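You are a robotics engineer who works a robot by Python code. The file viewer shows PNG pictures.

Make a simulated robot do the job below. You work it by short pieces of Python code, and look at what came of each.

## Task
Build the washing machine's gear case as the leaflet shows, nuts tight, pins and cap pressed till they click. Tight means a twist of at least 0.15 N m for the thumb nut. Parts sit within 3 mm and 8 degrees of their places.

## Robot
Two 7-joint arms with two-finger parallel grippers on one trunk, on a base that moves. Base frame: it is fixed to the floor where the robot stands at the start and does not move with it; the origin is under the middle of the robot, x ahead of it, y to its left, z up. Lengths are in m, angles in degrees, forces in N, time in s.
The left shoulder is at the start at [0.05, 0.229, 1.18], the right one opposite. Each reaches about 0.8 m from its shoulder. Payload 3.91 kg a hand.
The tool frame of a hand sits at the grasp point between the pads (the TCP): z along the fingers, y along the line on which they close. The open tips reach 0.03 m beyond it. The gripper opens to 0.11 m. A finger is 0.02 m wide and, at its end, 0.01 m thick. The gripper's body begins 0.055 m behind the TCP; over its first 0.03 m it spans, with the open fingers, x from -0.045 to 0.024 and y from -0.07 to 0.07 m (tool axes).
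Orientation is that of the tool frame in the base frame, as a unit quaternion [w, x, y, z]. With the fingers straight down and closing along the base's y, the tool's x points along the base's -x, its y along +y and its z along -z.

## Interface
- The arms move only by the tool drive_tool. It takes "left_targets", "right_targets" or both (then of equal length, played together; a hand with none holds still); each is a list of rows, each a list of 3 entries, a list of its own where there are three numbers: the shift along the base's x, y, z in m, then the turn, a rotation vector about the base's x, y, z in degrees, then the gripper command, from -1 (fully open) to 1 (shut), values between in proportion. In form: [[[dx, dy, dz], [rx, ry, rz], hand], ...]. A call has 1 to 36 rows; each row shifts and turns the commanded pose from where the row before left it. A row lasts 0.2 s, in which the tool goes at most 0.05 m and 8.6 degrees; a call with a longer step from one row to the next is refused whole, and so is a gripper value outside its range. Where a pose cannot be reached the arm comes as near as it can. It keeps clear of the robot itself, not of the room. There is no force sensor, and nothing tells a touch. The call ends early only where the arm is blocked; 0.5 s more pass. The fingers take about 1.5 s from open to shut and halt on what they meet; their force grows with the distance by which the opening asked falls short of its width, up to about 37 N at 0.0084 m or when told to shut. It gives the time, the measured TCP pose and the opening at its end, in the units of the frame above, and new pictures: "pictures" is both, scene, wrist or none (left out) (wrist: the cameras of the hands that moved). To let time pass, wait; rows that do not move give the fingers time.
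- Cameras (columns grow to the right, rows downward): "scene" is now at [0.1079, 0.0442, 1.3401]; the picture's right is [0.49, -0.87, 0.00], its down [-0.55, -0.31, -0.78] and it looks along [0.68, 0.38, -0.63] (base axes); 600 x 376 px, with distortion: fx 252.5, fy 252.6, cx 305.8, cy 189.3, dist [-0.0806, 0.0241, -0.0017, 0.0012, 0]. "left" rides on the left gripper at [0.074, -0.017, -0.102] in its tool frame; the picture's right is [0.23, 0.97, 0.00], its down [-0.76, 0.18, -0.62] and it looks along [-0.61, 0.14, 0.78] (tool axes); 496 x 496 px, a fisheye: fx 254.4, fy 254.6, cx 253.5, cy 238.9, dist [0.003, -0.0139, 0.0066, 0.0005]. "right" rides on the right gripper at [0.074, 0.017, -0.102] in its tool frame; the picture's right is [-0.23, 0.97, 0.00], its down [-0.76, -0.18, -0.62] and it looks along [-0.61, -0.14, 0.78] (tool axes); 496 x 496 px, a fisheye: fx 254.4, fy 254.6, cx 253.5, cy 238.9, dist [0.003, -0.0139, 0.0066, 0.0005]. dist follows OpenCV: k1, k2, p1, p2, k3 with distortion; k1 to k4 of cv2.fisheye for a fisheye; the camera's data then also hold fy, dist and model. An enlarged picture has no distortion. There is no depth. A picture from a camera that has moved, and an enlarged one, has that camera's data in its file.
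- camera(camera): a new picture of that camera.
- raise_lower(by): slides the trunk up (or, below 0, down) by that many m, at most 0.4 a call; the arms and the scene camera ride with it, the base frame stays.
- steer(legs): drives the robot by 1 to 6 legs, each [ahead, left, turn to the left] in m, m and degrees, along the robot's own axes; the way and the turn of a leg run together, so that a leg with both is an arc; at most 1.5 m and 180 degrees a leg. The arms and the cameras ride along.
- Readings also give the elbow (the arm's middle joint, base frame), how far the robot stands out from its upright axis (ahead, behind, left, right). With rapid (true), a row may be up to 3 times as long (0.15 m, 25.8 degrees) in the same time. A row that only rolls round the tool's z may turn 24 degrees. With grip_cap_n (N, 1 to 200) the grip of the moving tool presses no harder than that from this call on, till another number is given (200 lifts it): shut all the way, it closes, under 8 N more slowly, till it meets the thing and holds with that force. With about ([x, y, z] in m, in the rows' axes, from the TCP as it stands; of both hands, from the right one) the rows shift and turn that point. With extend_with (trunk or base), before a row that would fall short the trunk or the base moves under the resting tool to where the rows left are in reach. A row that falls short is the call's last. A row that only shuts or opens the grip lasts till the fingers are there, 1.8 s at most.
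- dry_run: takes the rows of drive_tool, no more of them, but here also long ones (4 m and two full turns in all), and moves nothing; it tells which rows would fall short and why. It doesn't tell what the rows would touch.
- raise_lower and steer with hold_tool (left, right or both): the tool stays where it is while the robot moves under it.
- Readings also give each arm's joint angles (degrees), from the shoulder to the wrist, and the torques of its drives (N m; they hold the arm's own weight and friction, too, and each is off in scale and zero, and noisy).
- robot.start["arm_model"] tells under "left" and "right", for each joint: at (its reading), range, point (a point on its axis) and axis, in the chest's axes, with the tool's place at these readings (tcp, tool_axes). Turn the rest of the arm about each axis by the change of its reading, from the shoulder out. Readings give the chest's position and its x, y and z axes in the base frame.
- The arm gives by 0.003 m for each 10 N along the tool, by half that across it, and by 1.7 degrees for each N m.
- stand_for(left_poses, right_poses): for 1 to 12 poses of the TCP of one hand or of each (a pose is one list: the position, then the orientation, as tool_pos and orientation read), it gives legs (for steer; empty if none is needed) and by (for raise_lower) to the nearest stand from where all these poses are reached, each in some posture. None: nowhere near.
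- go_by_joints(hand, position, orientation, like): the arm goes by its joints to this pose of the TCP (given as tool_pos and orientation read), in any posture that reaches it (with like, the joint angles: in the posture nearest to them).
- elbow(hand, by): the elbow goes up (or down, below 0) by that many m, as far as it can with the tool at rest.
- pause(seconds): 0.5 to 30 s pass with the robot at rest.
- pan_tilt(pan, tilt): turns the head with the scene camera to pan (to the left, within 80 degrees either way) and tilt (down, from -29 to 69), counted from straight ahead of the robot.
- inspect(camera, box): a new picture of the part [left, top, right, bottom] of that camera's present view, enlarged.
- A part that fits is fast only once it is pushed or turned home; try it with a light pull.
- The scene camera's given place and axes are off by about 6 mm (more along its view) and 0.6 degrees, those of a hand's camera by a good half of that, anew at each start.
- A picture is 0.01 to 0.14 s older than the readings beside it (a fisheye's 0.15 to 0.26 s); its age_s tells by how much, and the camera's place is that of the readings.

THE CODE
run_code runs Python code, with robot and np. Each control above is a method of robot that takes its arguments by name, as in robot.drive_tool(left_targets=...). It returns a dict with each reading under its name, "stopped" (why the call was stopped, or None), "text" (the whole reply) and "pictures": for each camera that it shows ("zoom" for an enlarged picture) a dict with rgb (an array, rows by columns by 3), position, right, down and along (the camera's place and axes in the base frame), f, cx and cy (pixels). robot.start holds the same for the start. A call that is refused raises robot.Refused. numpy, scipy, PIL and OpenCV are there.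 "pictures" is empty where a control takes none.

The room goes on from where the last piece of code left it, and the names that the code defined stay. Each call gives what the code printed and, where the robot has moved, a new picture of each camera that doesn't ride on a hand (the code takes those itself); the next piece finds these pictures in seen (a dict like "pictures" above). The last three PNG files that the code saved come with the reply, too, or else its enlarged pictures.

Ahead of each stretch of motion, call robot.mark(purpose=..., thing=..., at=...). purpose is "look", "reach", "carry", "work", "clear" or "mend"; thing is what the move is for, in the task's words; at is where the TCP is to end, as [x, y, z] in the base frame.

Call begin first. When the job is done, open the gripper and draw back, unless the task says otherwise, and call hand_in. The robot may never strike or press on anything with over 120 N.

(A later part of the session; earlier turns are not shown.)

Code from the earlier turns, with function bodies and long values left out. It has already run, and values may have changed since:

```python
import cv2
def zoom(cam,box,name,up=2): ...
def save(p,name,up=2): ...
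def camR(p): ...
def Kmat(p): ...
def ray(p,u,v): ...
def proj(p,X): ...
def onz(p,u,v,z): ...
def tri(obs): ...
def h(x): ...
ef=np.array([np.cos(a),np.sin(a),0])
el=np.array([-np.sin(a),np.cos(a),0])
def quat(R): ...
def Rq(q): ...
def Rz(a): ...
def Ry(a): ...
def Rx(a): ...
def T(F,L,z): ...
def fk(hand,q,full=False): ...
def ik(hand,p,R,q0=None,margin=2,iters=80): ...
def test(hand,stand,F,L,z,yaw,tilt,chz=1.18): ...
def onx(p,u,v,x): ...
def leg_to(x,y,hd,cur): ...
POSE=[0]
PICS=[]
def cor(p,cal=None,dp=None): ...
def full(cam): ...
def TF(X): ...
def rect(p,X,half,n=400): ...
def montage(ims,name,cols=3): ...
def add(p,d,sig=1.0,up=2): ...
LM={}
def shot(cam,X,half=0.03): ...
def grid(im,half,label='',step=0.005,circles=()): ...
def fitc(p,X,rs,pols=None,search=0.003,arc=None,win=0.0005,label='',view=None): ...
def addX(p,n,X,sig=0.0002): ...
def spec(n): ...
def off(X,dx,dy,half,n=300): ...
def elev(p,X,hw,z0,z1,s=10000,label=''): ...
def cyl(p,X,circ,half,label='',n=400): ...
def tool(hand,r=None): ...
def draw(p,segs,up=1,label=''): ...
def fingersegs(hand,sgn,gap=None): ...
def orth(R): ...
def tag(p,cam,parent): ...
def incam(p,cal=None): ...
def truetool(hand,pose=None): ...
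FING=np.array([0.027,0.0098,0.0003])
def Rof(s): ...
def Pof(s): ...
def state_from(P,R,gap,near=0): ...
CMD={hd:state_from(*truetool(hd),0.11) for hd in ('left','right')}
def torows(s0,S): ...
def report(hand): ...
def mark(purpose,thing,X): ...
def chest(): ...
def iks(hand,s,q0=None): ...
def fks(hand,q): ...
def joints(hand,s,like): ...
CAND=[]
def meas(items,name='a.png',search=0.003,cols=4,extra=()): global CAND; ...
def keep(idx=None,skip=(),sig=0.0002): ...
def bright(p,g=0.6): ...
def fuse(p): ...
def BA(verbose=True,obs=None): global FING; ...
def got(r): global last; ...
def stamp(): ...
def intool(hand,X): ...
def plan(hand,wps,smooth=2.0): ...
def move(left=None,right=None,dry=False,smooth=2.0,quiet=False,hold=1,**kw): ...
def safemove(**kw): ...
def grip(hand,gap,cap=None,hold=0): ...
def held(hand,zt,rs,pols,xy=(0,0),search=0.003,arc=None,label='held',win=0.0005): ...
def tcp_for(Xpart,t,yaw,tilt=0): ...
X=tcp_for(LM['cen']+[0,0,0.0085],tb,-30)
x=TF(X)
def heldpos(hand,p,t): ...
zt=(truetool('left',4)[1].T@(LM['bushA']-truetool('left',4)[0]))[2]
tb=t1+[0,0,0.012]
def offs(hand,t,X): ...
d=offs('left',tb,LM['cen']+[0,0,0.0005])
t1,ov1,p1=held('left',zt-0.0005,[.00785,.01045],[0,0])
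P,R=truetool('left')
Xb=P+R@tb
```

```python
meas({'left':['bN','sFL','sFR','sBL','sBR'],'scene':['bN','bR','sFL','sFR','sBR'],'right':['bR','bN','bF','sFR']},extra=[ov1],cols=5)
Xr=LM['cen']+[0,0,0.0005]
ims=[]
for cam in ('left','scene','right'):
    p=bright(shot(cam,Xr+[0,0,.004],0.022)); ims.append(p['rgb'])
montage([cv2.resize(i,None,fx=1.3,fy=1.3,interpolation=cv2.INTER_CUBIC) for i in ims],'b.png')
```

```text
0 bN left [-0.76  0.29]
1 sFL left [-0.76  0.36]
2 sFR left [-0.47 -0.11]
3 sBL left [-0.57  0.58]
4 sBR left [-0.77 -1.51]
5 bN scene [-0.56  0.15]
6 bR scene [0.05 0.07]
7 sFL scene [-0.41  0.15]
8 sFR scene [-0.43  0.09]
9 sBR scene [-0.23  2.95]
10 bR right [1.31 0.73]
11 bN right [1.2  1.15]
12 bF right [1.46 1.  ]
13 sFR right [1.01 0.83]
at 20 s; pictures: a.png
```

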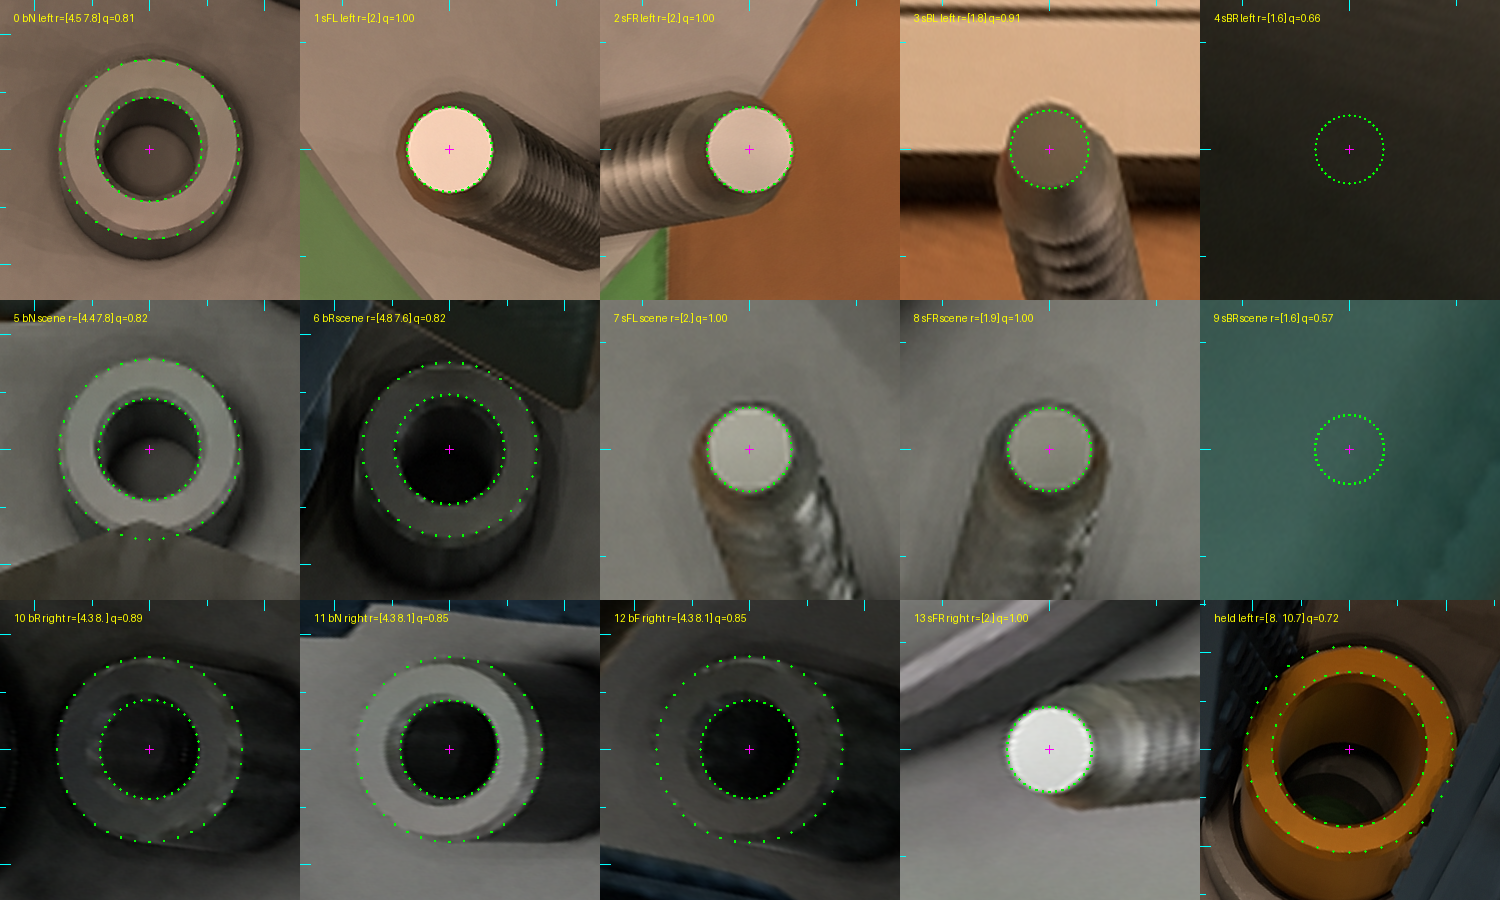

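```python
keep(idx=(0,1,2,3,5,7,8,10,11,12,13),sig=0.00015)
sd=BA(False)
t1,ov1,p1=held('left',zt-0.0005,[.00785,.01045],[0,0])
d=offs('left',t1+[0,0,.012],LM['cen']+[0,0,0.0005])
P,R=truetool('left'); Xt=P+R@t1; zc=LM['cen'][2]+0.0005
ims=[]
for cam in ('left','scene','right'):
    p=bright(shot(cam,Xr+[0,0,.005],0.024))
    ims.append(cyl(p,np.r_[LM['cen'][:2],zc],[(zc,.012),(zc,.014),(Xt[2],.01045,Xt),(Xt[2],.00785,Xt),(Xt[2]-.0115,.011,Xt)],0.03,cam,n=640))
montage(ims,'a.png')
```

```text
BA rms 0.64 [('left', 1, 'pin2', 2.5), ('scene', 1, 'seal', 2.3), ('right', 1, 'cover', 2.2), ('left', 1, 'sun', 1.8)]
held in tool [-0.54  0.18 22.07] r [ 7.98 10.69]
target - part (F,L,z) mm [-0.12 -0.23  0.82] | true-cmd [-0.35 -0.23  4.67] tilt [-0.07 -0.08]
at 20 s; pictures: a.png
```

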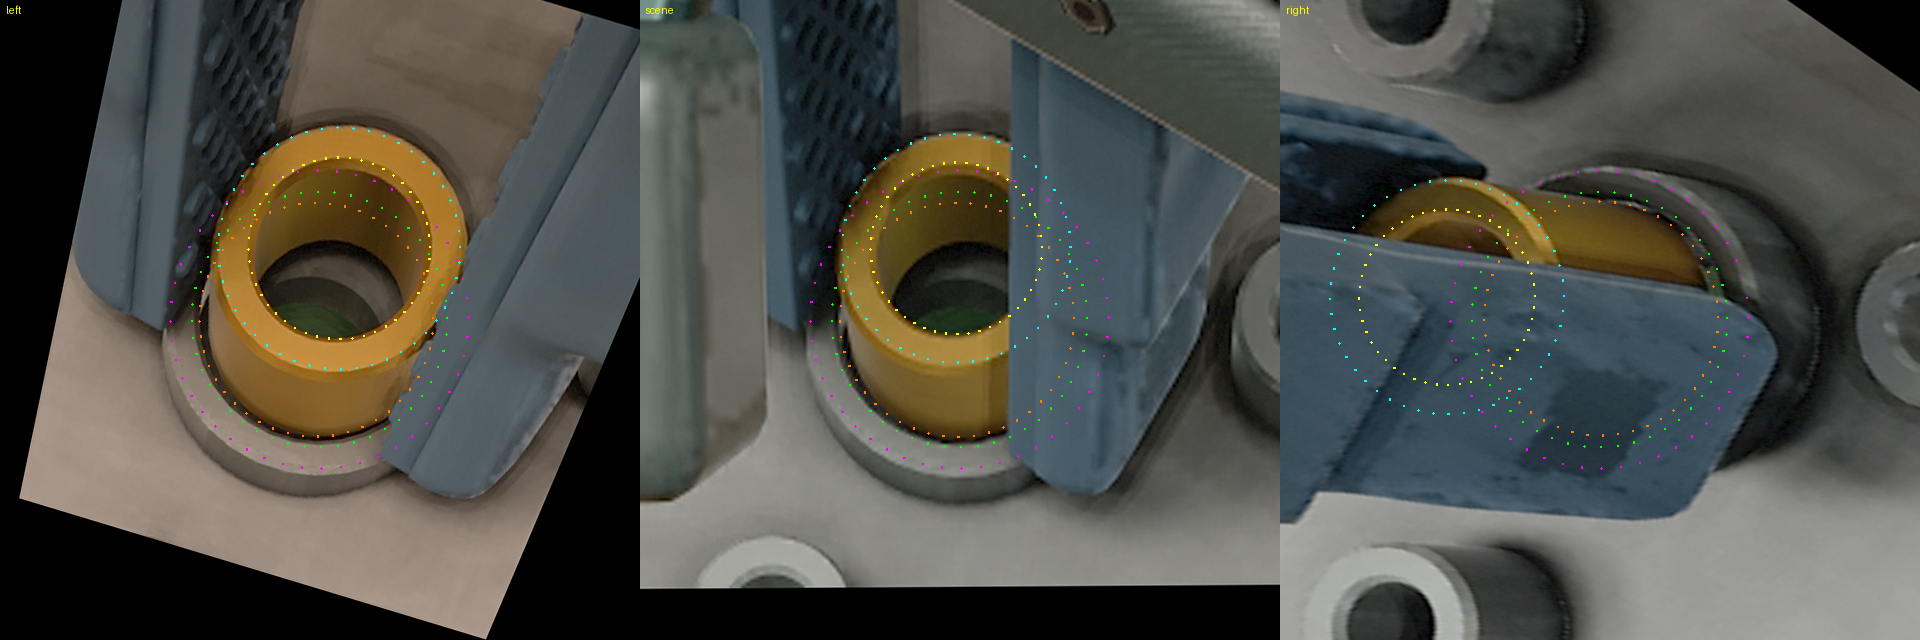

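```python
def edgepts(p,X,r,pol=0,win=0.0005,arc=None):
    """edge points near a horizontal circle, as rays"""
    X=np.array(X,float); half=r+win+0.0015; n=int(np.clip(2*half/0.00007,200,900)); s=(n-1)/2/half; c0=(n-1)/2
    im=rect(p,X,half,n).astype(np.float32); dist=np.linalg.norm(X-cor(p)['position']); g=cv2.GaussianBlur(im,(0,0),max(1.0,0.6*dist/min(p['f'],1500)*s)); gx=cv2.Sobel(g,-1,1,0)/8; gy=cv2.Sobel(g,-1,0,1)/8
    th=np.linspace(0,2*np.pi,90,endpoint=False)
    if arc is not None: th=th[((np.degrees(th)-arc[0])%360)<=((arc[1]-arc[0])%360)]
    ux=-np.sin(th)[:,None]; uy=-np.cos(th)[:,None]; rr=(r+np.linspace(-win,win,41))[None]*s
    x=(c0+rr*ux).astype(np.float32); y=(c0+rr*uy).astype(np.float32)
    a=cv2.remap(gx,x,y,1)*ux[...,None]+cv2.remap(gy,x,y,1)*uy[...,None]; v=np.linalg.norm(a,axis=-1) if pol==0 else pol*a.sum(-1)
    m=v.argmax(1); ok=(m>0)&(m<40); r_=rr[0,m]/s
    return np.degrees(th[ok]),r_[ok]
pl=shot('left',Xt,0.02)
for r_,pol in ((.0079,1),(.0106,0)):
    th,rr=edgepts(pl,Xt,r_,pol,0.0007); print(r_,[(int(a),round(b*1000,2)) for a,b in zip(th[::4],rr[::4])])
A=grid(rect(bright(pl),Xt,0.016,800),0.016,'now',circles=[(0,0,.00785,(0,255,0)),(0,0,.01045,(0,255,0))])
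pp=[p for p in PICS if p['cam']=='left' and p['pose']==POSE[0]-1 and p['f']>1300][0]
Pq,Rq_=truetool('left',POSE[0]-1); B=grid(rect(bright(pp),Pq+Rq_@np.array([-.00021,-.00015,.02207]),0.016,800),0.016,'before',circles=[(0,0,.00785,(0,255,0)),(0,0,.01045,(0,255,0))])
montage([B,A],'a.png')
```

```text
0.0079 [(0, np.float64(7.9)), (16, np.float64(7.8)), (32, np.float64(7.76)), (48, np.float64(7.76)), (64, np.float64(7.8)), (88, np.float64(8.01)), (104, np.float64(8.08)), (119, np.float64(8.22)), (136, np.float64(8.22)), (152, np.float64(8.25)), (168, np.float64(8.15)), (184, np.float64(8.08)), (200, np.float64(7.9)), (216, np.float64(7.86)), (232, np.float64(7.86)), (248, np.float64(7.86)), (264, np.float64(7.97)), (280, np.float64(8.04)), (296, np.float64(8.08)), (328, np.float64(8.04)), (344, np.float64(8.01))]
0.0106 [(0, np.float64(10.64)), (16, np.float64(10.6)), (32, np.float64(10.53)), (48, np.float64(10.6)), (64, np.float64(10.04)), (80, np.float64(10.85)), (96, np.float64(11.23)), (116, np.float64(10.7)), (132, np.float64(10.81)), (148, np.float64(10.78)), (164, np.float64(10.74)), (180, np.float64(10.56)), (196, np.float64(10.46)), (212, np.float64(10.36)), (228, np.float64(10.36)), (244, np.float64(9.97)), (260, np.float64(10.46)), (276, np.float64(11.06)), (292, np.float64(11.02)), (308, np.float64(11.06)), (324, np.float64(10.95)), (340, np.float64(10.85)), (356, np.float64(10.7))]
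at 20 s; pictures: a.png
```

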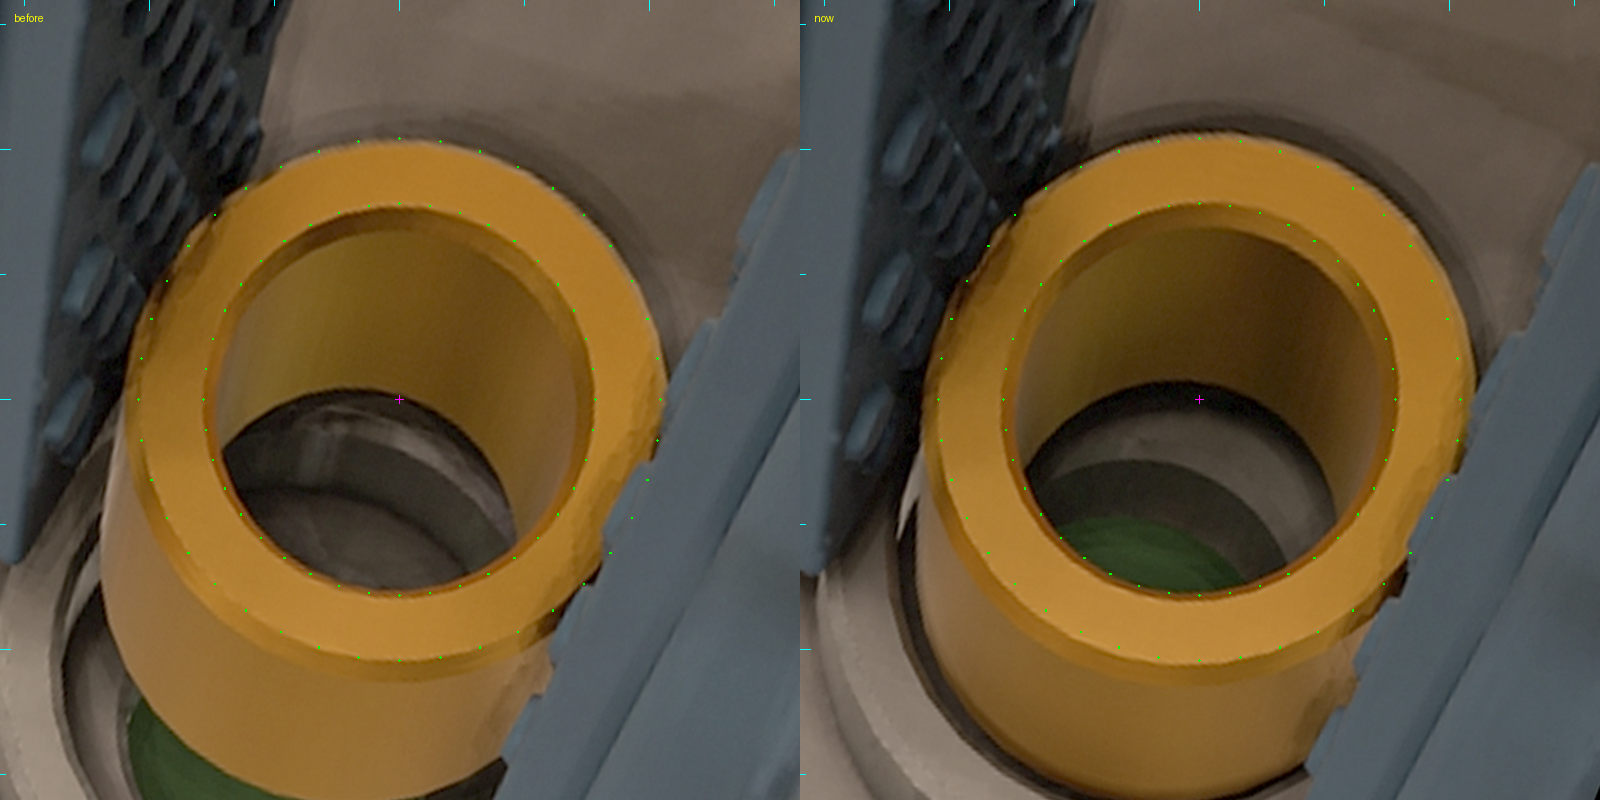

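```python
az=np.radians(135)
move(left=[dict(dz=0.0022,v=0.003),dict(dF=0.0013*np.cos(az),dL=0.0013*np.sin(az),rows=2),dict(dz=-0.0022,rows=2)],smooth=1)
t1,ov1,p1=held('left',zt-0.0005,[.00785,.01045],[0,0])
P,R=truetool('left'); Xb=P+R@tb
montage([bright(shot('left',Xb,0.03))['rgb'],bright(shot('right',Xb,0.03))['rgb'],bright(shot('scene',Xb,0.03))['rgb']],'b.png')
```

```text
left cmd [  0.6714   0.1819   0.927  -30.       0.       0.       0.    ] | meas-cmd mm [-0.2 -0.4  0.9] deg [ 0.  -0.1 -0. ] gap 0.0212 q [73, 16, -85, 110, 74, -96, 61]
held in tool [-0.75  0.12 22.07] r [ 8.   10.85]
at 21 s; pictures: scene, b.png
```

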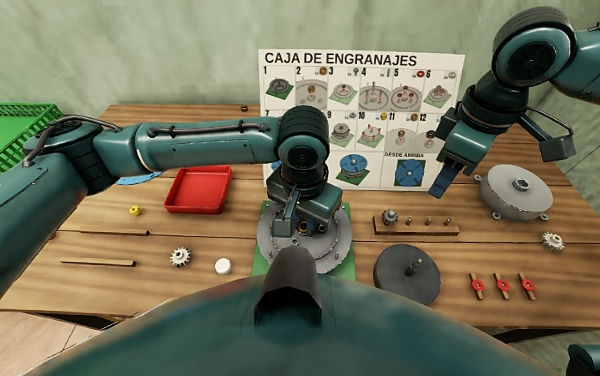

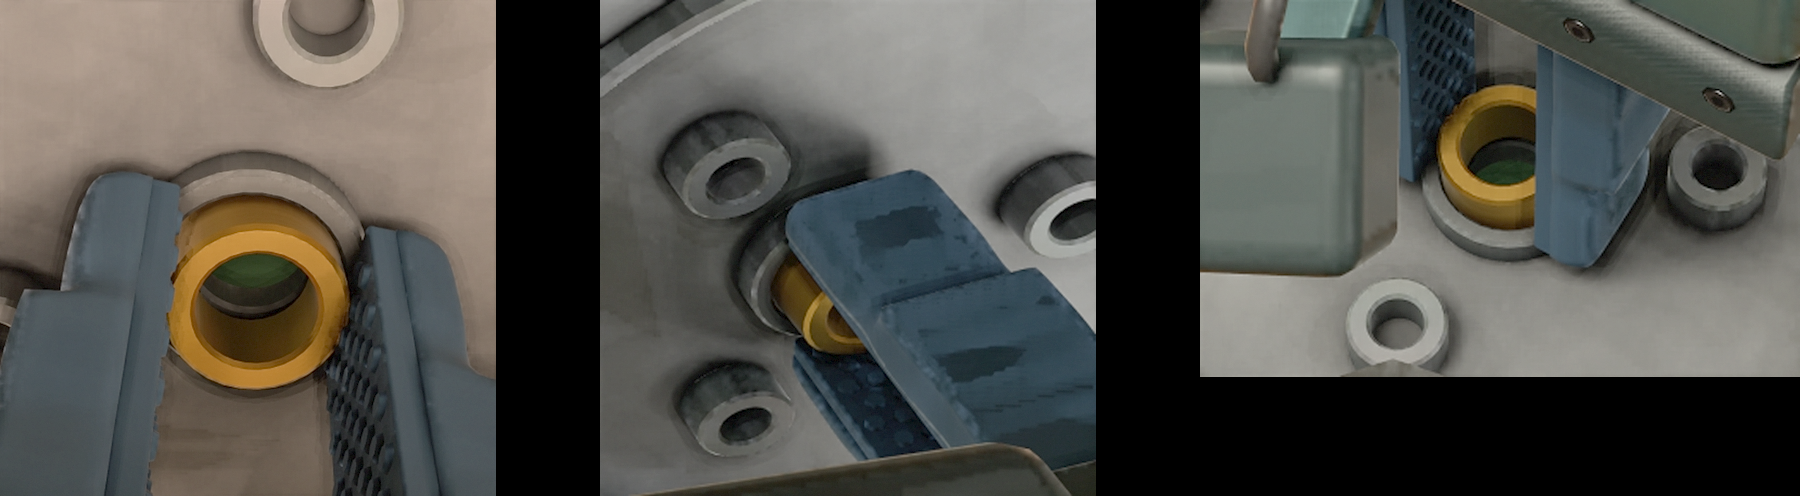

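```python
CMD['right'][:3]+=np.array([-0.0006,0.0006,-0.0013])
TIP=FING[0]; s_=TF(LM['sun'])
mark('clear','bronze bush',T(0.63,0.40,0.97))
grip('left',0.029)
mark('reach','sun gear shaft',T(s_[0],s_[1],s_[2]-0.0085+TIP))
safemove(left=[dict(dz=0.035,v=0.02),dict(F=0.63,L=0.40,z=0.97,yaw=-20,gap=0.04)],
         right=[dict(F=s_[0],L=s_[1],z=s_[2]+TIP+0.012,gap=0.03,v=0.025),dict(z=s_[2]-0.0085+TIP,v=0.008)])
LM['bush1']=LM['cen']+[0,0,0.006]
meas({'right':['sun','pin1','pin2'],'left':['bush1','bN','bF','sFL','sBL','gearL','cap','nutA'],'scene':['bush1','bN','bF','bR','sFL','sFR','sBR']},cols=6)
ims=[bright(shot('right',LM['sun']-[0,0,.02],0.035))['rgb'],bright(shot('left',LM['bush1'],0.025))['rgb'],bright(shot('scene',LM['bush1'],0.025))['rgb']]
montage(ims,'b.png')
```

```text
left gap 0.0289 
11 rows: every row is in reach
left cmd [  0.63   0.4    0.97 -20.     0.     0.     0.04] | meas-cmd mm [ 1.9  2.3 -0.1] deg [ 0.1 -0.  -0.1] gap 0.0399 q [72, 64, -76, 137, 83, -94, 52]
right cmd [ 0.7089  0.0044  0.9171 50.      0.      0.      0.03  ] | meas-cmd mm [ 1.5 -0.5  1.5] deg [0.1 0.1 0.2] gap 0.0306 q [80, 49, -93, 118, 80, -84, 20]
0 sun right [-2.61 -0.8 ]
1 pin1 right [-1.53  0.28]
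2 pin2 right [-1.07  0.5 ]
3 bush1 left [ 0.03 -0.83]
4 bN left [-0.1  -0.86]
5 bF left [-0.21 -0.78]
6 sFL left [-0.54 -0.96]
7 sBL left [0.7  0.97]
8 gearL left [-1.35 -1.73]
9 cap left [-0.75 -1.56]
10 nutA left [-0.54 -1.78]
11 bush1 scene [0.35 0.12]
12 bN scene [-0.23  0.07]
13 bF scene [-0.28  0.19]
14 bR scene [-0.31  0.22]
15 sFL scene [-0.17  0.14]
16 sFR scene [-0.19  0.1 ]
17 sBR scene [-0.28  0.09]
at 24 s; pictures: scene, a.png, b.png
```

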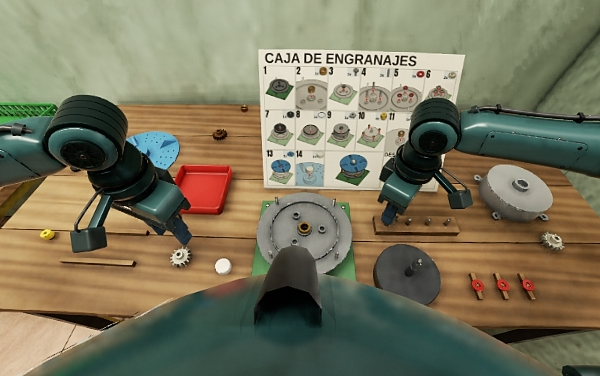

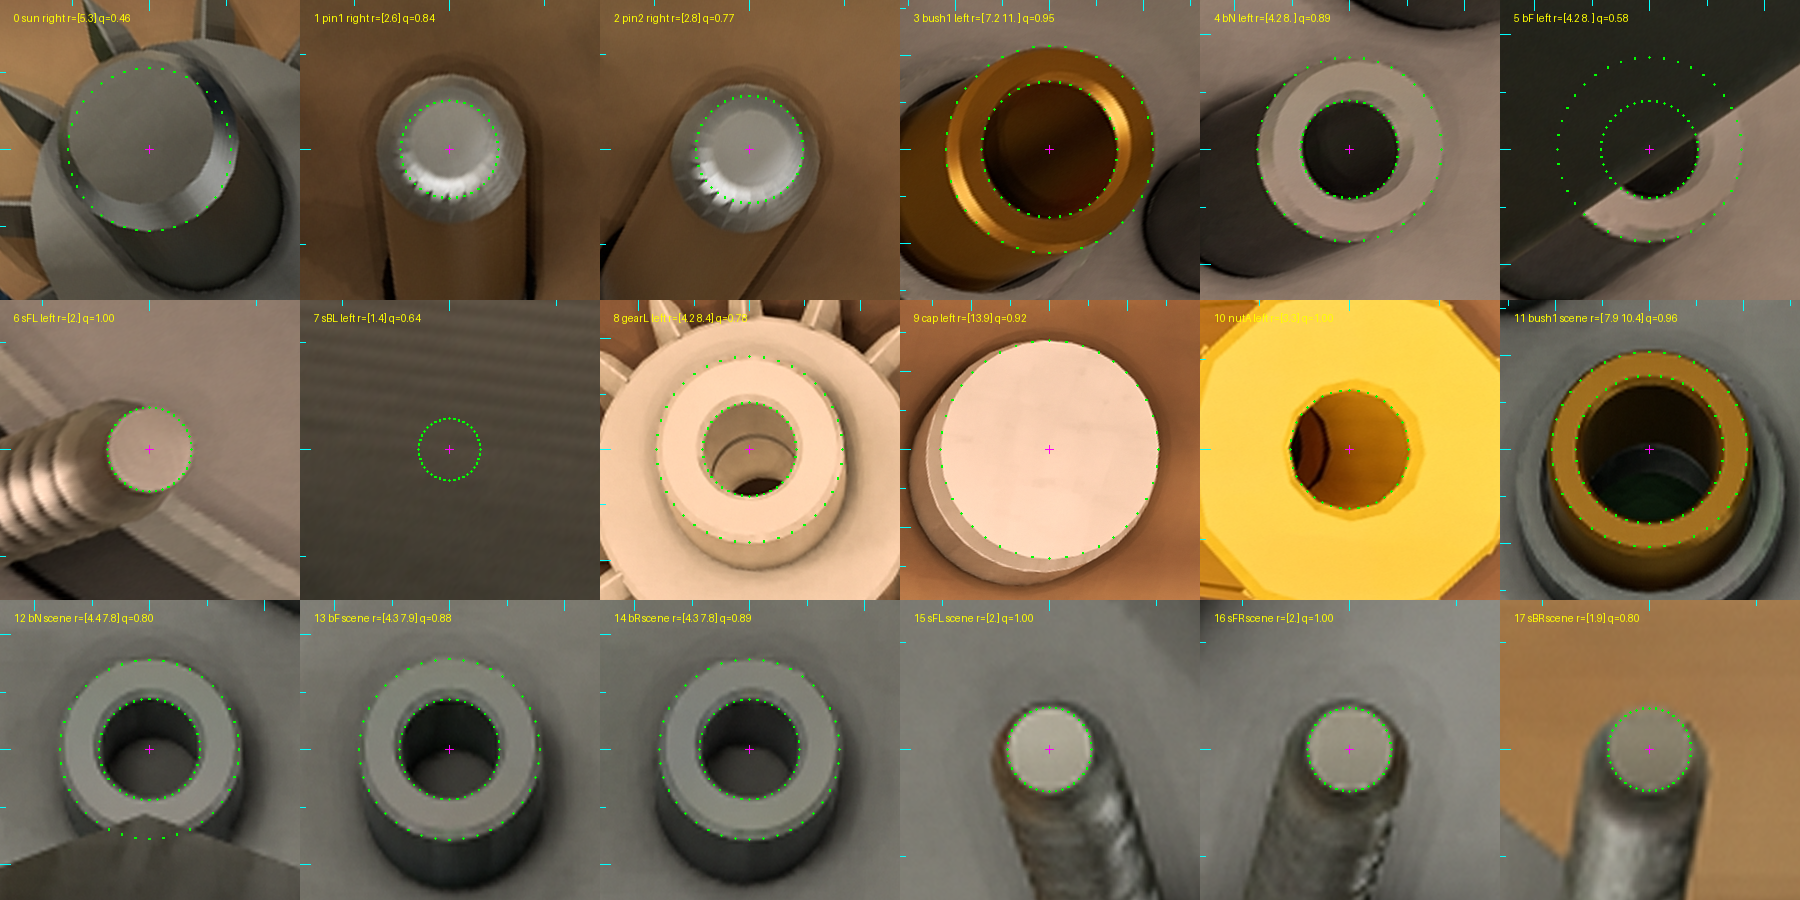

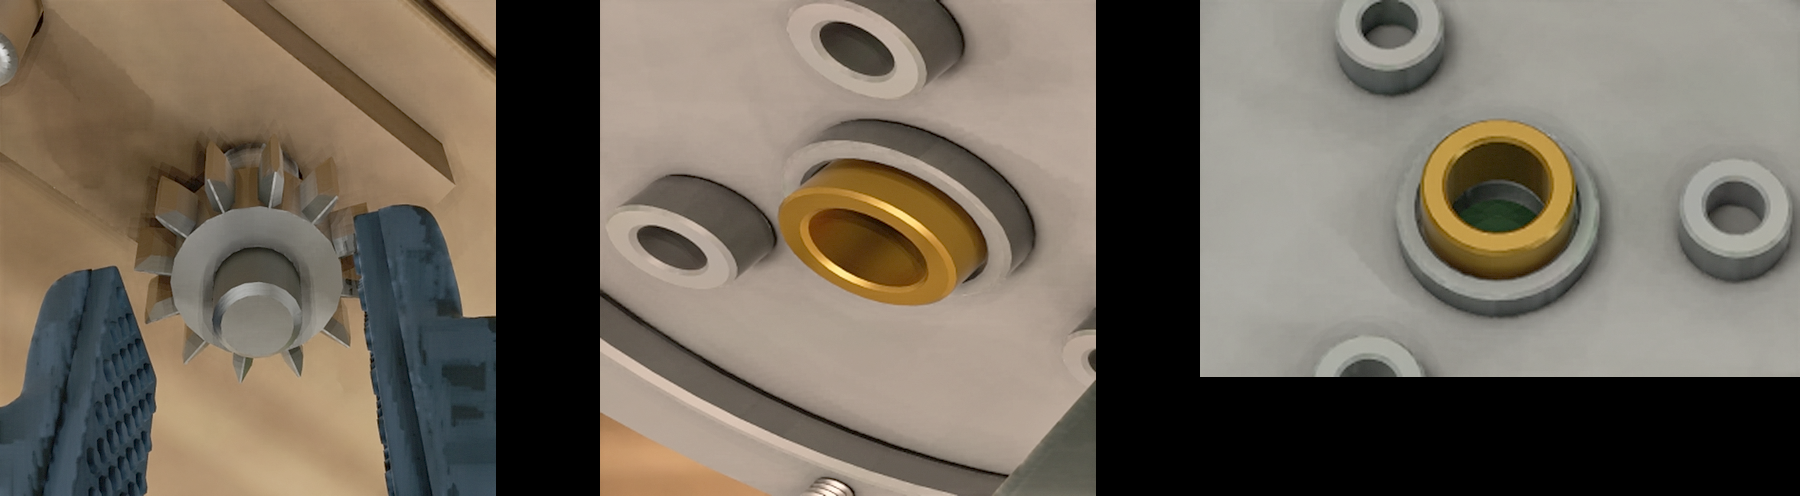

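```python
keep(idx=(1,3,4,5,6,8,9,10,12,13,14,15,16,17),sig=0.0002)
Xs=off(CAND[0][2],-8.5,-16,.0097); X2,rr,ov=fitc(CAND[0][0],Xs,[.0048],[0],search=0.0004,win=0.0003); addX(CAND[0][0],'sun',X2,.00015); print(TF(X2)-TF(Xs),rr)
X3,rr,ov3=fitc(CAND[11][0],LM['bush1'],[.0073,.0109],[1,0],search=.001,win=.0003); addX(CAND[11][0],'bush1',CAND[11][2]+0,.0004)
sd=BA()
print('bush1-cen',(TF(LM['bush1'])-TF(LM['cen']))*1000)
print('sun in tool',intool('right',LM['sun'])*1000,'true-cmd',(TF(truetool('right')[0])-CMD['right'][:3])*1000)
S=LM['sun']; z0=S[2]
p=bright(shot('right',S-[0,0,.02],0.035)); ps=bright(shot('scene',S-[0,0,.02],0.035))
circ=[(z0,.0048),(z0-.010,.006),(z0-.010,.012),(z0-.012,.0175),(z0-.022,.0175),(z0-.040,.0075)]
montage([cyl(p,S-[0,0,.015],circ,.035,n=600),cyl(ps,S-[0,0,.015],circ,.035,n=600),ov],'a.png')
```

```text
[0.0002 0.0001 0.    ] [0.0047]
scene [4.  0.  3.6] [0.34 0.31 0.08] sd [1.  1.3 1.5] [0.11 0.1  0.09]
left [ 0.9  0.9 -5.7] [-0.1  -0.09 -0.06] sd [0.3 1.  1.2] [0.1  0.08 0.07]
right [ 0.4 -4.  -3.5] [ 0.12 -0.   -0.01] sd [0.3 1.  1.2] [0.1  0.09 0.07]
fing [28.84  9.86  0.91] rms f 0.48 pose rms 0.53
BA rms 0.64 [('left', 1, 'pin2', 2.6), ('scene', 1, 'seal', 2.3), ('right', 1, 'cover', 2.2), ('left', 1, 'sun', 1.8)]
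bush1-cen [ 0.3097 -0.0258  5.9756]
sun in tool [ 0.6198  1.1661 21.6864] true-cmd [ 1.1111 -0.468   1.1496]
at 24 s; pictures: a.png
```

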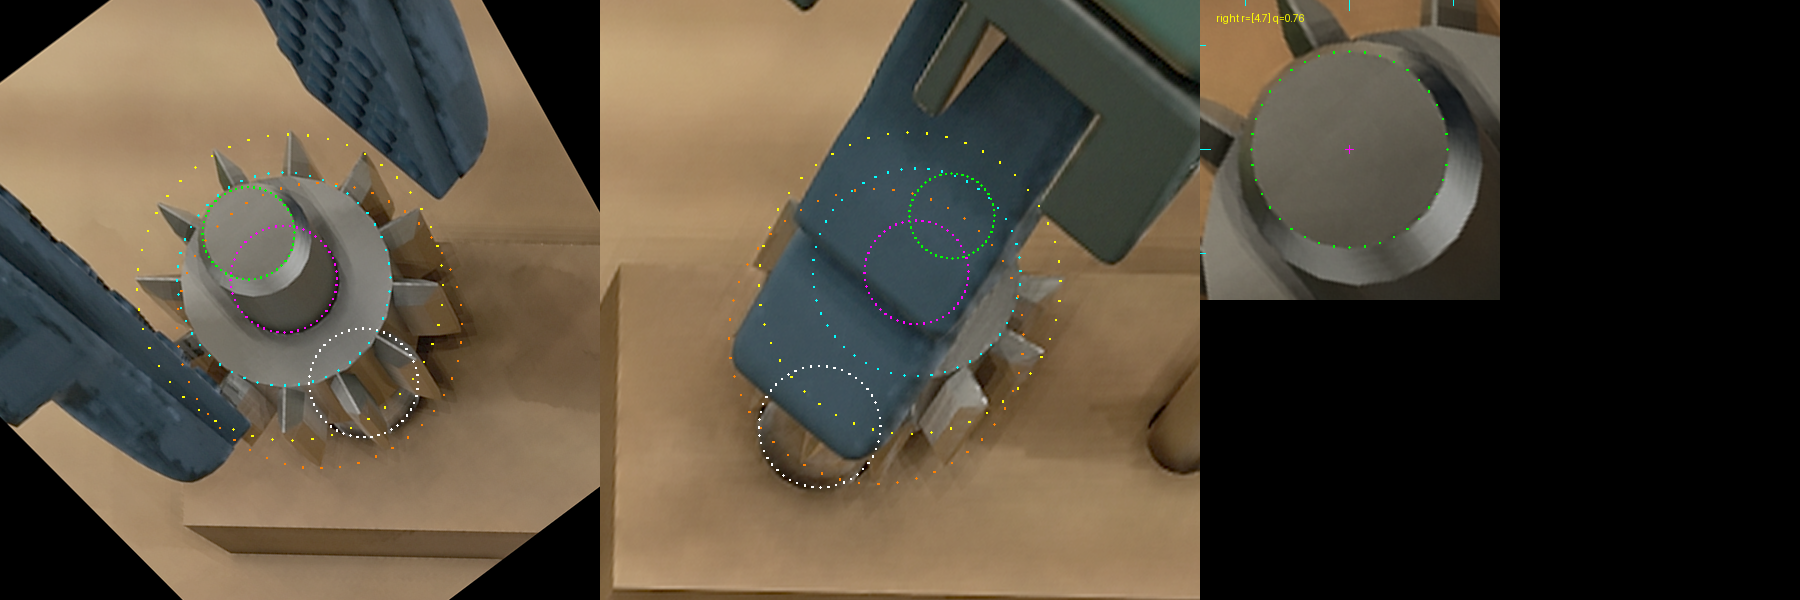

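```python
def nudge(hand,t_now,t_want):
    P,R=truetool(hand); d=TF(R@(np.array(t_now)-np.array(t_want))); return dict(dF=d[0],dL=d[1],dz=d[2],rows=1)
CMD['right'][:3]+=np.array([0.0006,-0.0005,0.0010])
ts_=intool('right',LM['sun'])
move(right=[nudge('right',ts_,[0,0,0.0205])],smooth=0,hold=0,quiet=True)
grip('right',0,cap=35,hold=1)
t0,ov0,p0=held('right',0.0305,[.0119],[0],search=0.002,arc=(170,290),label='root')
t0b,ov0b,p0=held('right',0.0205,[.0047],[0],search=0.0015,win=.0003,label='top')
Pq,Rq_=truetool('right'); print('true-cmd',(TF(Pq)-CMD['right'][:3])*1000)
montage([ov0,ov0b,bright(p0)['rgb']],'a.png')
```

```text
right gap 0.0106 
root in tool [-1.39  0.1  30.5 ] r [13.18]
top in tool [-0.57  0.07 20.5 ] r [4.94]
true-cmd [0.2858 0.1858 0.2202]
at 26 s; pictures: scene, a.png
```

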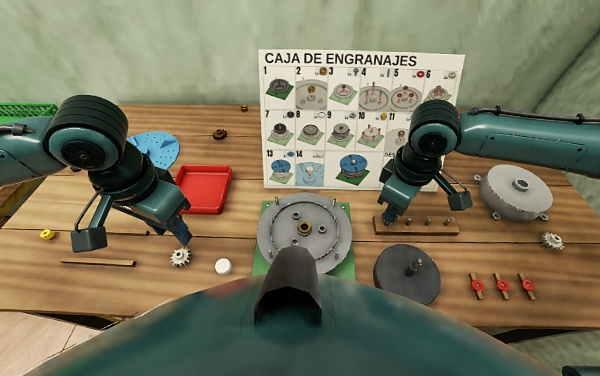

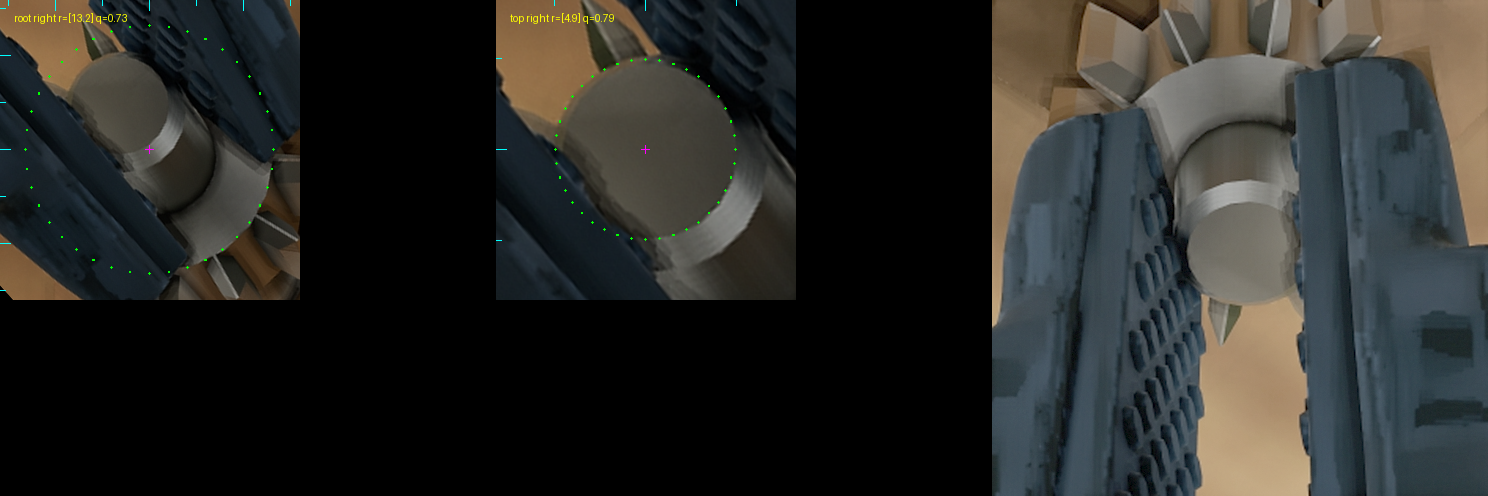

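```python
c=TF(LM['bush1'])
mark('carry','sun gear shaft',T(c[0],c[1],0.955))
safemove(right=[dict(dz=0.028,v=0.012),dict(dL=0.03,z=1.008),dict(F=c[0],L=c[1],z=1.008),dict(z=0.989,v=0.012)])
P,R=truetool('right'); Xb=P+R@np.array([0,0,0.065])
PH={cam:shot(cam,Xb,0.035) for cam in ('right','left','scene')}
montage([bright(PH[c_])['rgb'] for c_ in PH],'b.png')
meas({'right':['bush1','bN','bR','bF','sFR','sBR','sFL'],'left':['bN','bF','sFL','sFR'],'scene':['bN','bF','sFL','sBL']},cols=5)
```

```text
13 rows: every row is in reach
right cmd [ 0.6725  0.1802  0.989  50.      0.      0.      0.    ] | meas-cmd mm [-0.3  0.4  1. ] deg [0.1 0.1 0.2] gap 0.0106 q [88, 18, -89, 112, 88, -91, 44]
0 bush1 right [-1.94  0.18]
1 bN right [-1.36 -0.49]
2 bR right [-1.72  0.21]
3 bF right [-2.52  0.9 ]
4 sFR right [-1.01  0.79]
5 sBR right [-2.9   0.84]
6 sFL right [-1.13 -0.85]
7 bN left [-0.82 -0.95]
8 bF left [-0.8  -1.03]
9 sFL left [-2.46  3.03]
10 sFR left [-1.01 -0.79]
11 bN scene [-0.29  0.12]
12 bF scene [-0.4  0.2]
13 sFL scene [-0.21  0.17]
14 sBL scene [-0.46  0.38]
at 29 s; pictures: scene, b.png, a.png
```

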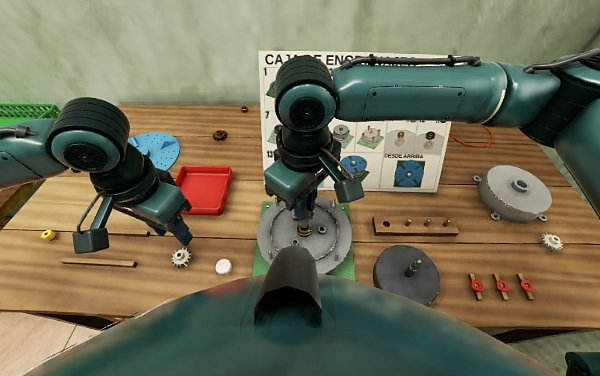

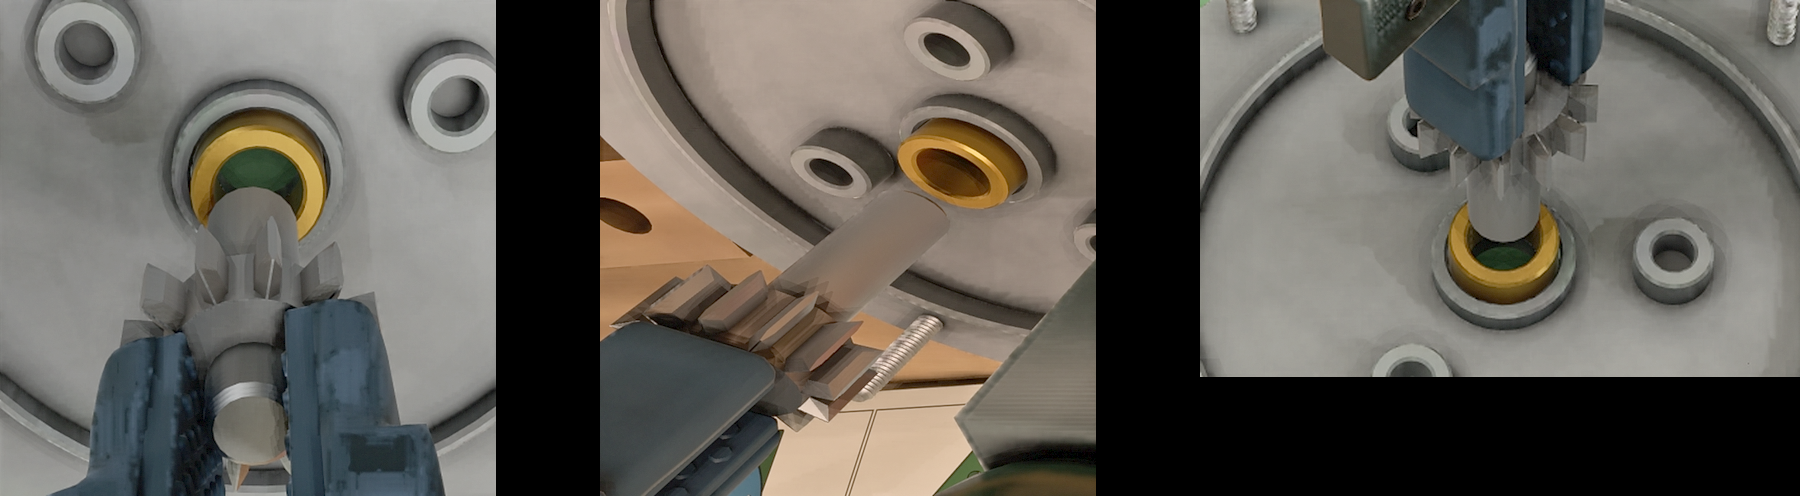

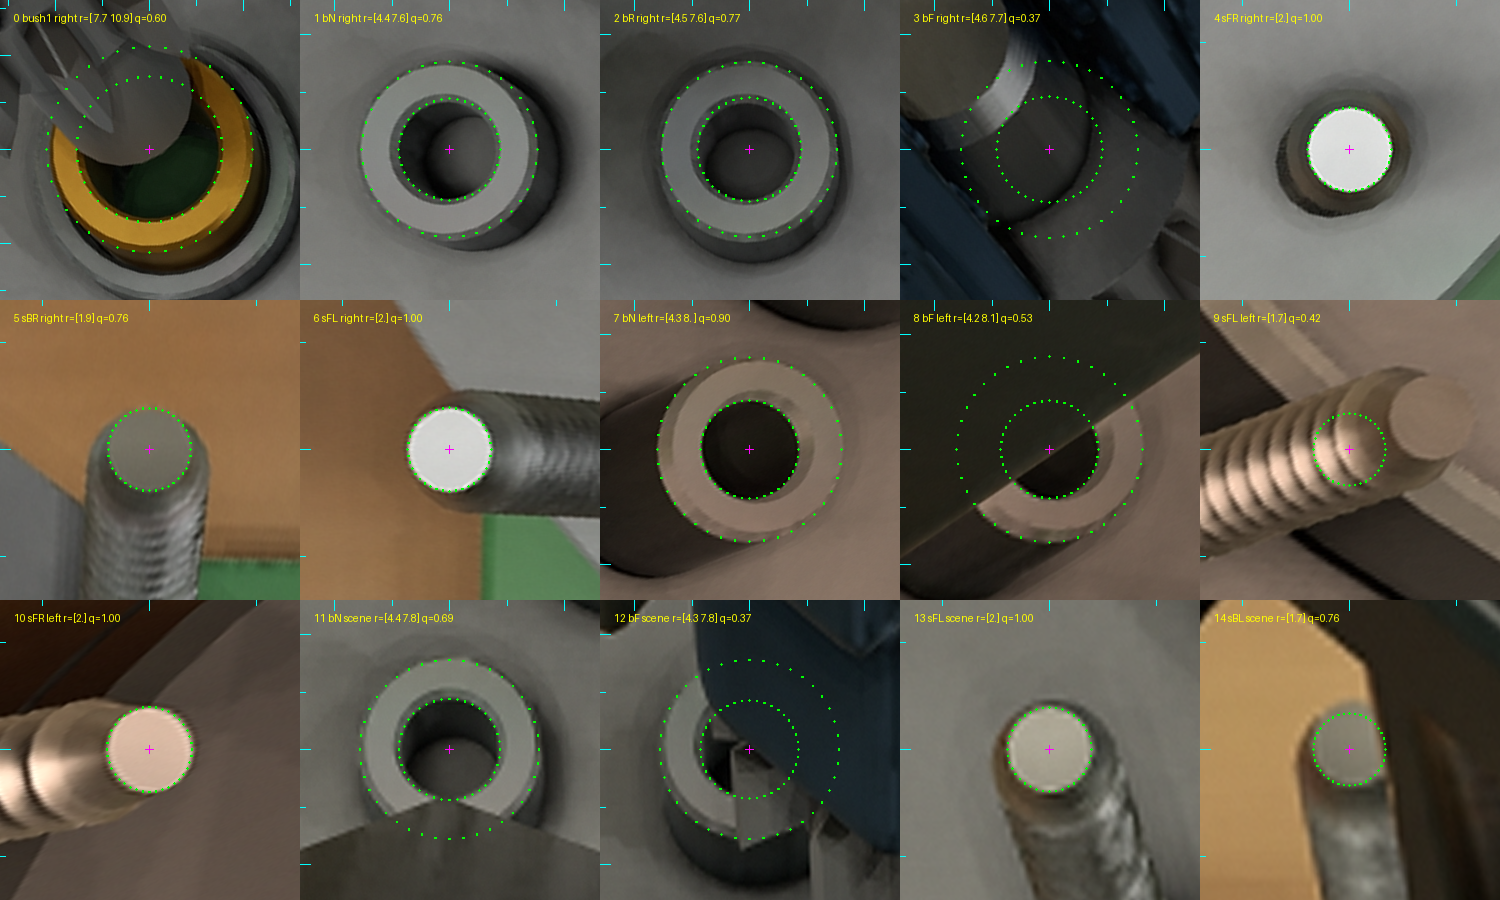

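```python
keep(idx=(1,2,4,5,6,7,8,10,11,13),sig=0.00015)
sd=BA(False)
def azto(p,X): d=TF(cor(p)['position'])-TF(X); return np.degrees(np.arctan2(d[1],d[0]))
def fitfix(p,X,r,arc=None,search=0.003,pol=0,label='',span=70,view=None):
    X=np.array(X,float); half=r+search+0.002; n=int(np.clip(2*half/0.00008,200,800)); s=(n-1)/2/half; c0=(n-1)/2
    im=rect(p,X,half,n).astype(np.float32); dist=np.linalg.norm(X-cor(p)['position']); g=cv2.GaussianBlur(im,(0,0),max(1.0,0.7*dist/min(p['f'],1500)*s)); gx=cv2.Sobel(g,-1,1,0)/8; gy=cv2.Sobel(g,-1,0,1)/8
    if arc is None: a=azto(p,X); arc=[(a-span,a+span)]
    elif arc=='far': a=azto(p,X)+180; arc=[(a-span,a+span)]
    elif arc=='all': arc=[(0,356)]
    th=np.radians(np.concatenate([np.arange(a0,a1,3.0) for a0,a1 in arc])); ux=-np.sin(th)[None]; uy=-np.cos(th)[None]
    def score(DX,DY):
        x=(c0+DX+r*s*ux).astype(np.float32); y=(c0+DY+r*s*uy).astype(np.float32)
        a=cv2.remap(gx,x,y,1)*ux[...,None]+cv2.remap(gy,x,y,1)*uy[...,None]; v=np.linalg.norm(a,axis=-1) if pol==0 else pol*a.sum(-1)
        return (np.sign(v)*np.sqrt(np.abs(v))).mean(1)
    b=np.zeros(2)
    for rng,stp in ((search,max(0.0001,search/40)),(0.0002,0.00002)):
        st=np.arange(-rng,rng+1e-9,stp)*s; DX,DY=[a.reshape(-1,1) for a in np.meshgrid(st+b[0],st+b[1])]; k=score(DX,DY).argmax(); b=np.array([DX[k,0],DY[k,0]])
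    Xc=X-b[1]/s*ef-b[0]/s*el; hv=view or r+0.005
    return Xc,grid(rect(bright(p),Xc,hv,400),hv,label+' '+p['cam'],circles=[(0,0,r,(0,255,0))])
def triX(l):
    X,e=tri([(cor(p),*proj(cor(p),X)[0]) for p,X in l]); print('tri',TF(X),'resid mm',np.round(np.array(e)*1000,2)); return X
P,R=truetool('right'); Xb=P+R@np.array([-0.0005,0,0.0745]); l=[];ims=[]
for cam in ('right','left','scene'):
    p=shot(cam,Xb,0.016); X,ov=fitfix(p,Xb,0.007,search=0.003); l.append((p,X)); ims.append(ov)
Xe=triX(l); te=intool('right',Xe); print(te*1000); d=offs('right',te,LM['bush1']+[0,0,.0005]); print(TF(LM['bush1'])-TF(LM['cen']))
montage(ims,'a.png')
```

```text
BA rms 0.65 [('left', 1, 'pin2', 2.8), ('scene', 1, 'seal', 2.3), ('right', 1, 'cover', 2.2), ('left', 1, 'sun', 1.9)]
tri [0.6727 0.1801 0.9158] resid mm [0.69 0.52 1.19]
[ 0.3687  0.3717 75.4644]
target - part (F,L,z) mm [ -0.42   0.14 -11.94] | true-cmd [ 0.63 -0.24  2.29] tilt [ 0.15 -0.04]
[ 0.0003 -0.      0.006 ]
at 29 s; pictures: a.png
```

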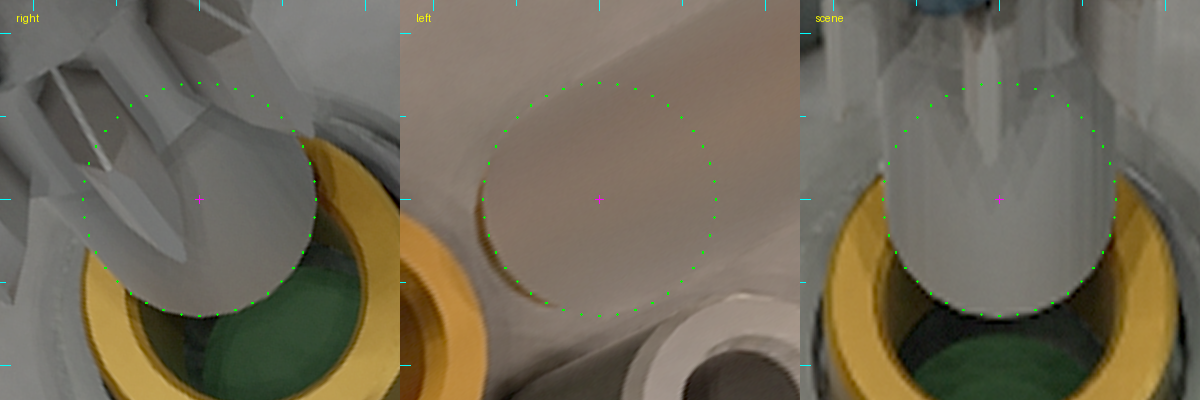

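```python
old=list(l)
got(robot.pause(seconds=0.5)); stamp(); report('right')
meas({'right':['bN','bR','sFR','sBR','sFL'],'left':['bN','bF','sFR','bush1'],'scene':['bN','sFL','sFR','bR','sBR']},cols=5)
keep(sig=0.00015); sd=BA(False)
l=[];ims=[]
for cam in ('right','left','scene'):
    p=shot(cam,Xb,0.016); X,ov=fitfix(p,Xb,0.007,search=0.003); l.append((p,X)); ims.append(ov); print(cam,TF(X))
print([TF(x[1]) for x in old])
Xe=triX(l); te=intool('right',Xe); print(te*1000); d=offs('right',te,LM['bush1']+[0,0,.0005])
montage(ims,'b.png')
```

```text
right cmd [ 0.6725  0.1802  0.989  50.      0.      0.      0.    ] | meas-cmd mm [-0.3  0.2  1.3] deg [0.1 0.1 0.2] gap 0.0106 q [88, 18, -89, 112, 88, -91, 44]
0 bN right [0.23 0.22]
1 bR right [0.19 0.17]
2 sFR right [0.15 0.41]
3 sBR right [0.16 0.36]
4 sFL right [0.14 0.55]
5 bN left [-0.61 -1.13]
6 bF left [-0.58 -1.23]
7 sFR left [-0.79 -1.1 ]
8 bush1 left [-0.75 -1.25]
9 bN scene [-0.21  0.09]
10 sFL scene [-0.14  0.07]
11 sFR scene [-0.15  0.02]
12 bR scene [-0.24  0.11]
13 sBR scene [0.02 0.08]
BA rms 0.64 [('left', 1, 'pin2', 2.8), ('scene', 1, 'seal', 2.3), ('right', 1, 'cover', 2.2), ('left', 1, 'sun', 2.0)]
right [0.6714 0.1794 0.9168]
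left [0.6704 0.1837 0.9168]
scene [0.6709 0.1799 0.9168]
[array([0.6731, 0.1798, 0.9168]), array([0.6727, 0.1809, 0.9168]), array([0.6708, 0.1801, 0.9168])]
tri [0.6723 0.18   0.9143] resid mm [0.09 0.07 0.1 ]
[ 0.0575 -0.201  75.0829]
target - part (F,L,z) mm [ -0.13   0.14 -10.28] | true-cmd [-0.29 -0.12  0.35] tilt [0.05 0.03]
at 29 s; pictures: scene, a.png, b.png
```

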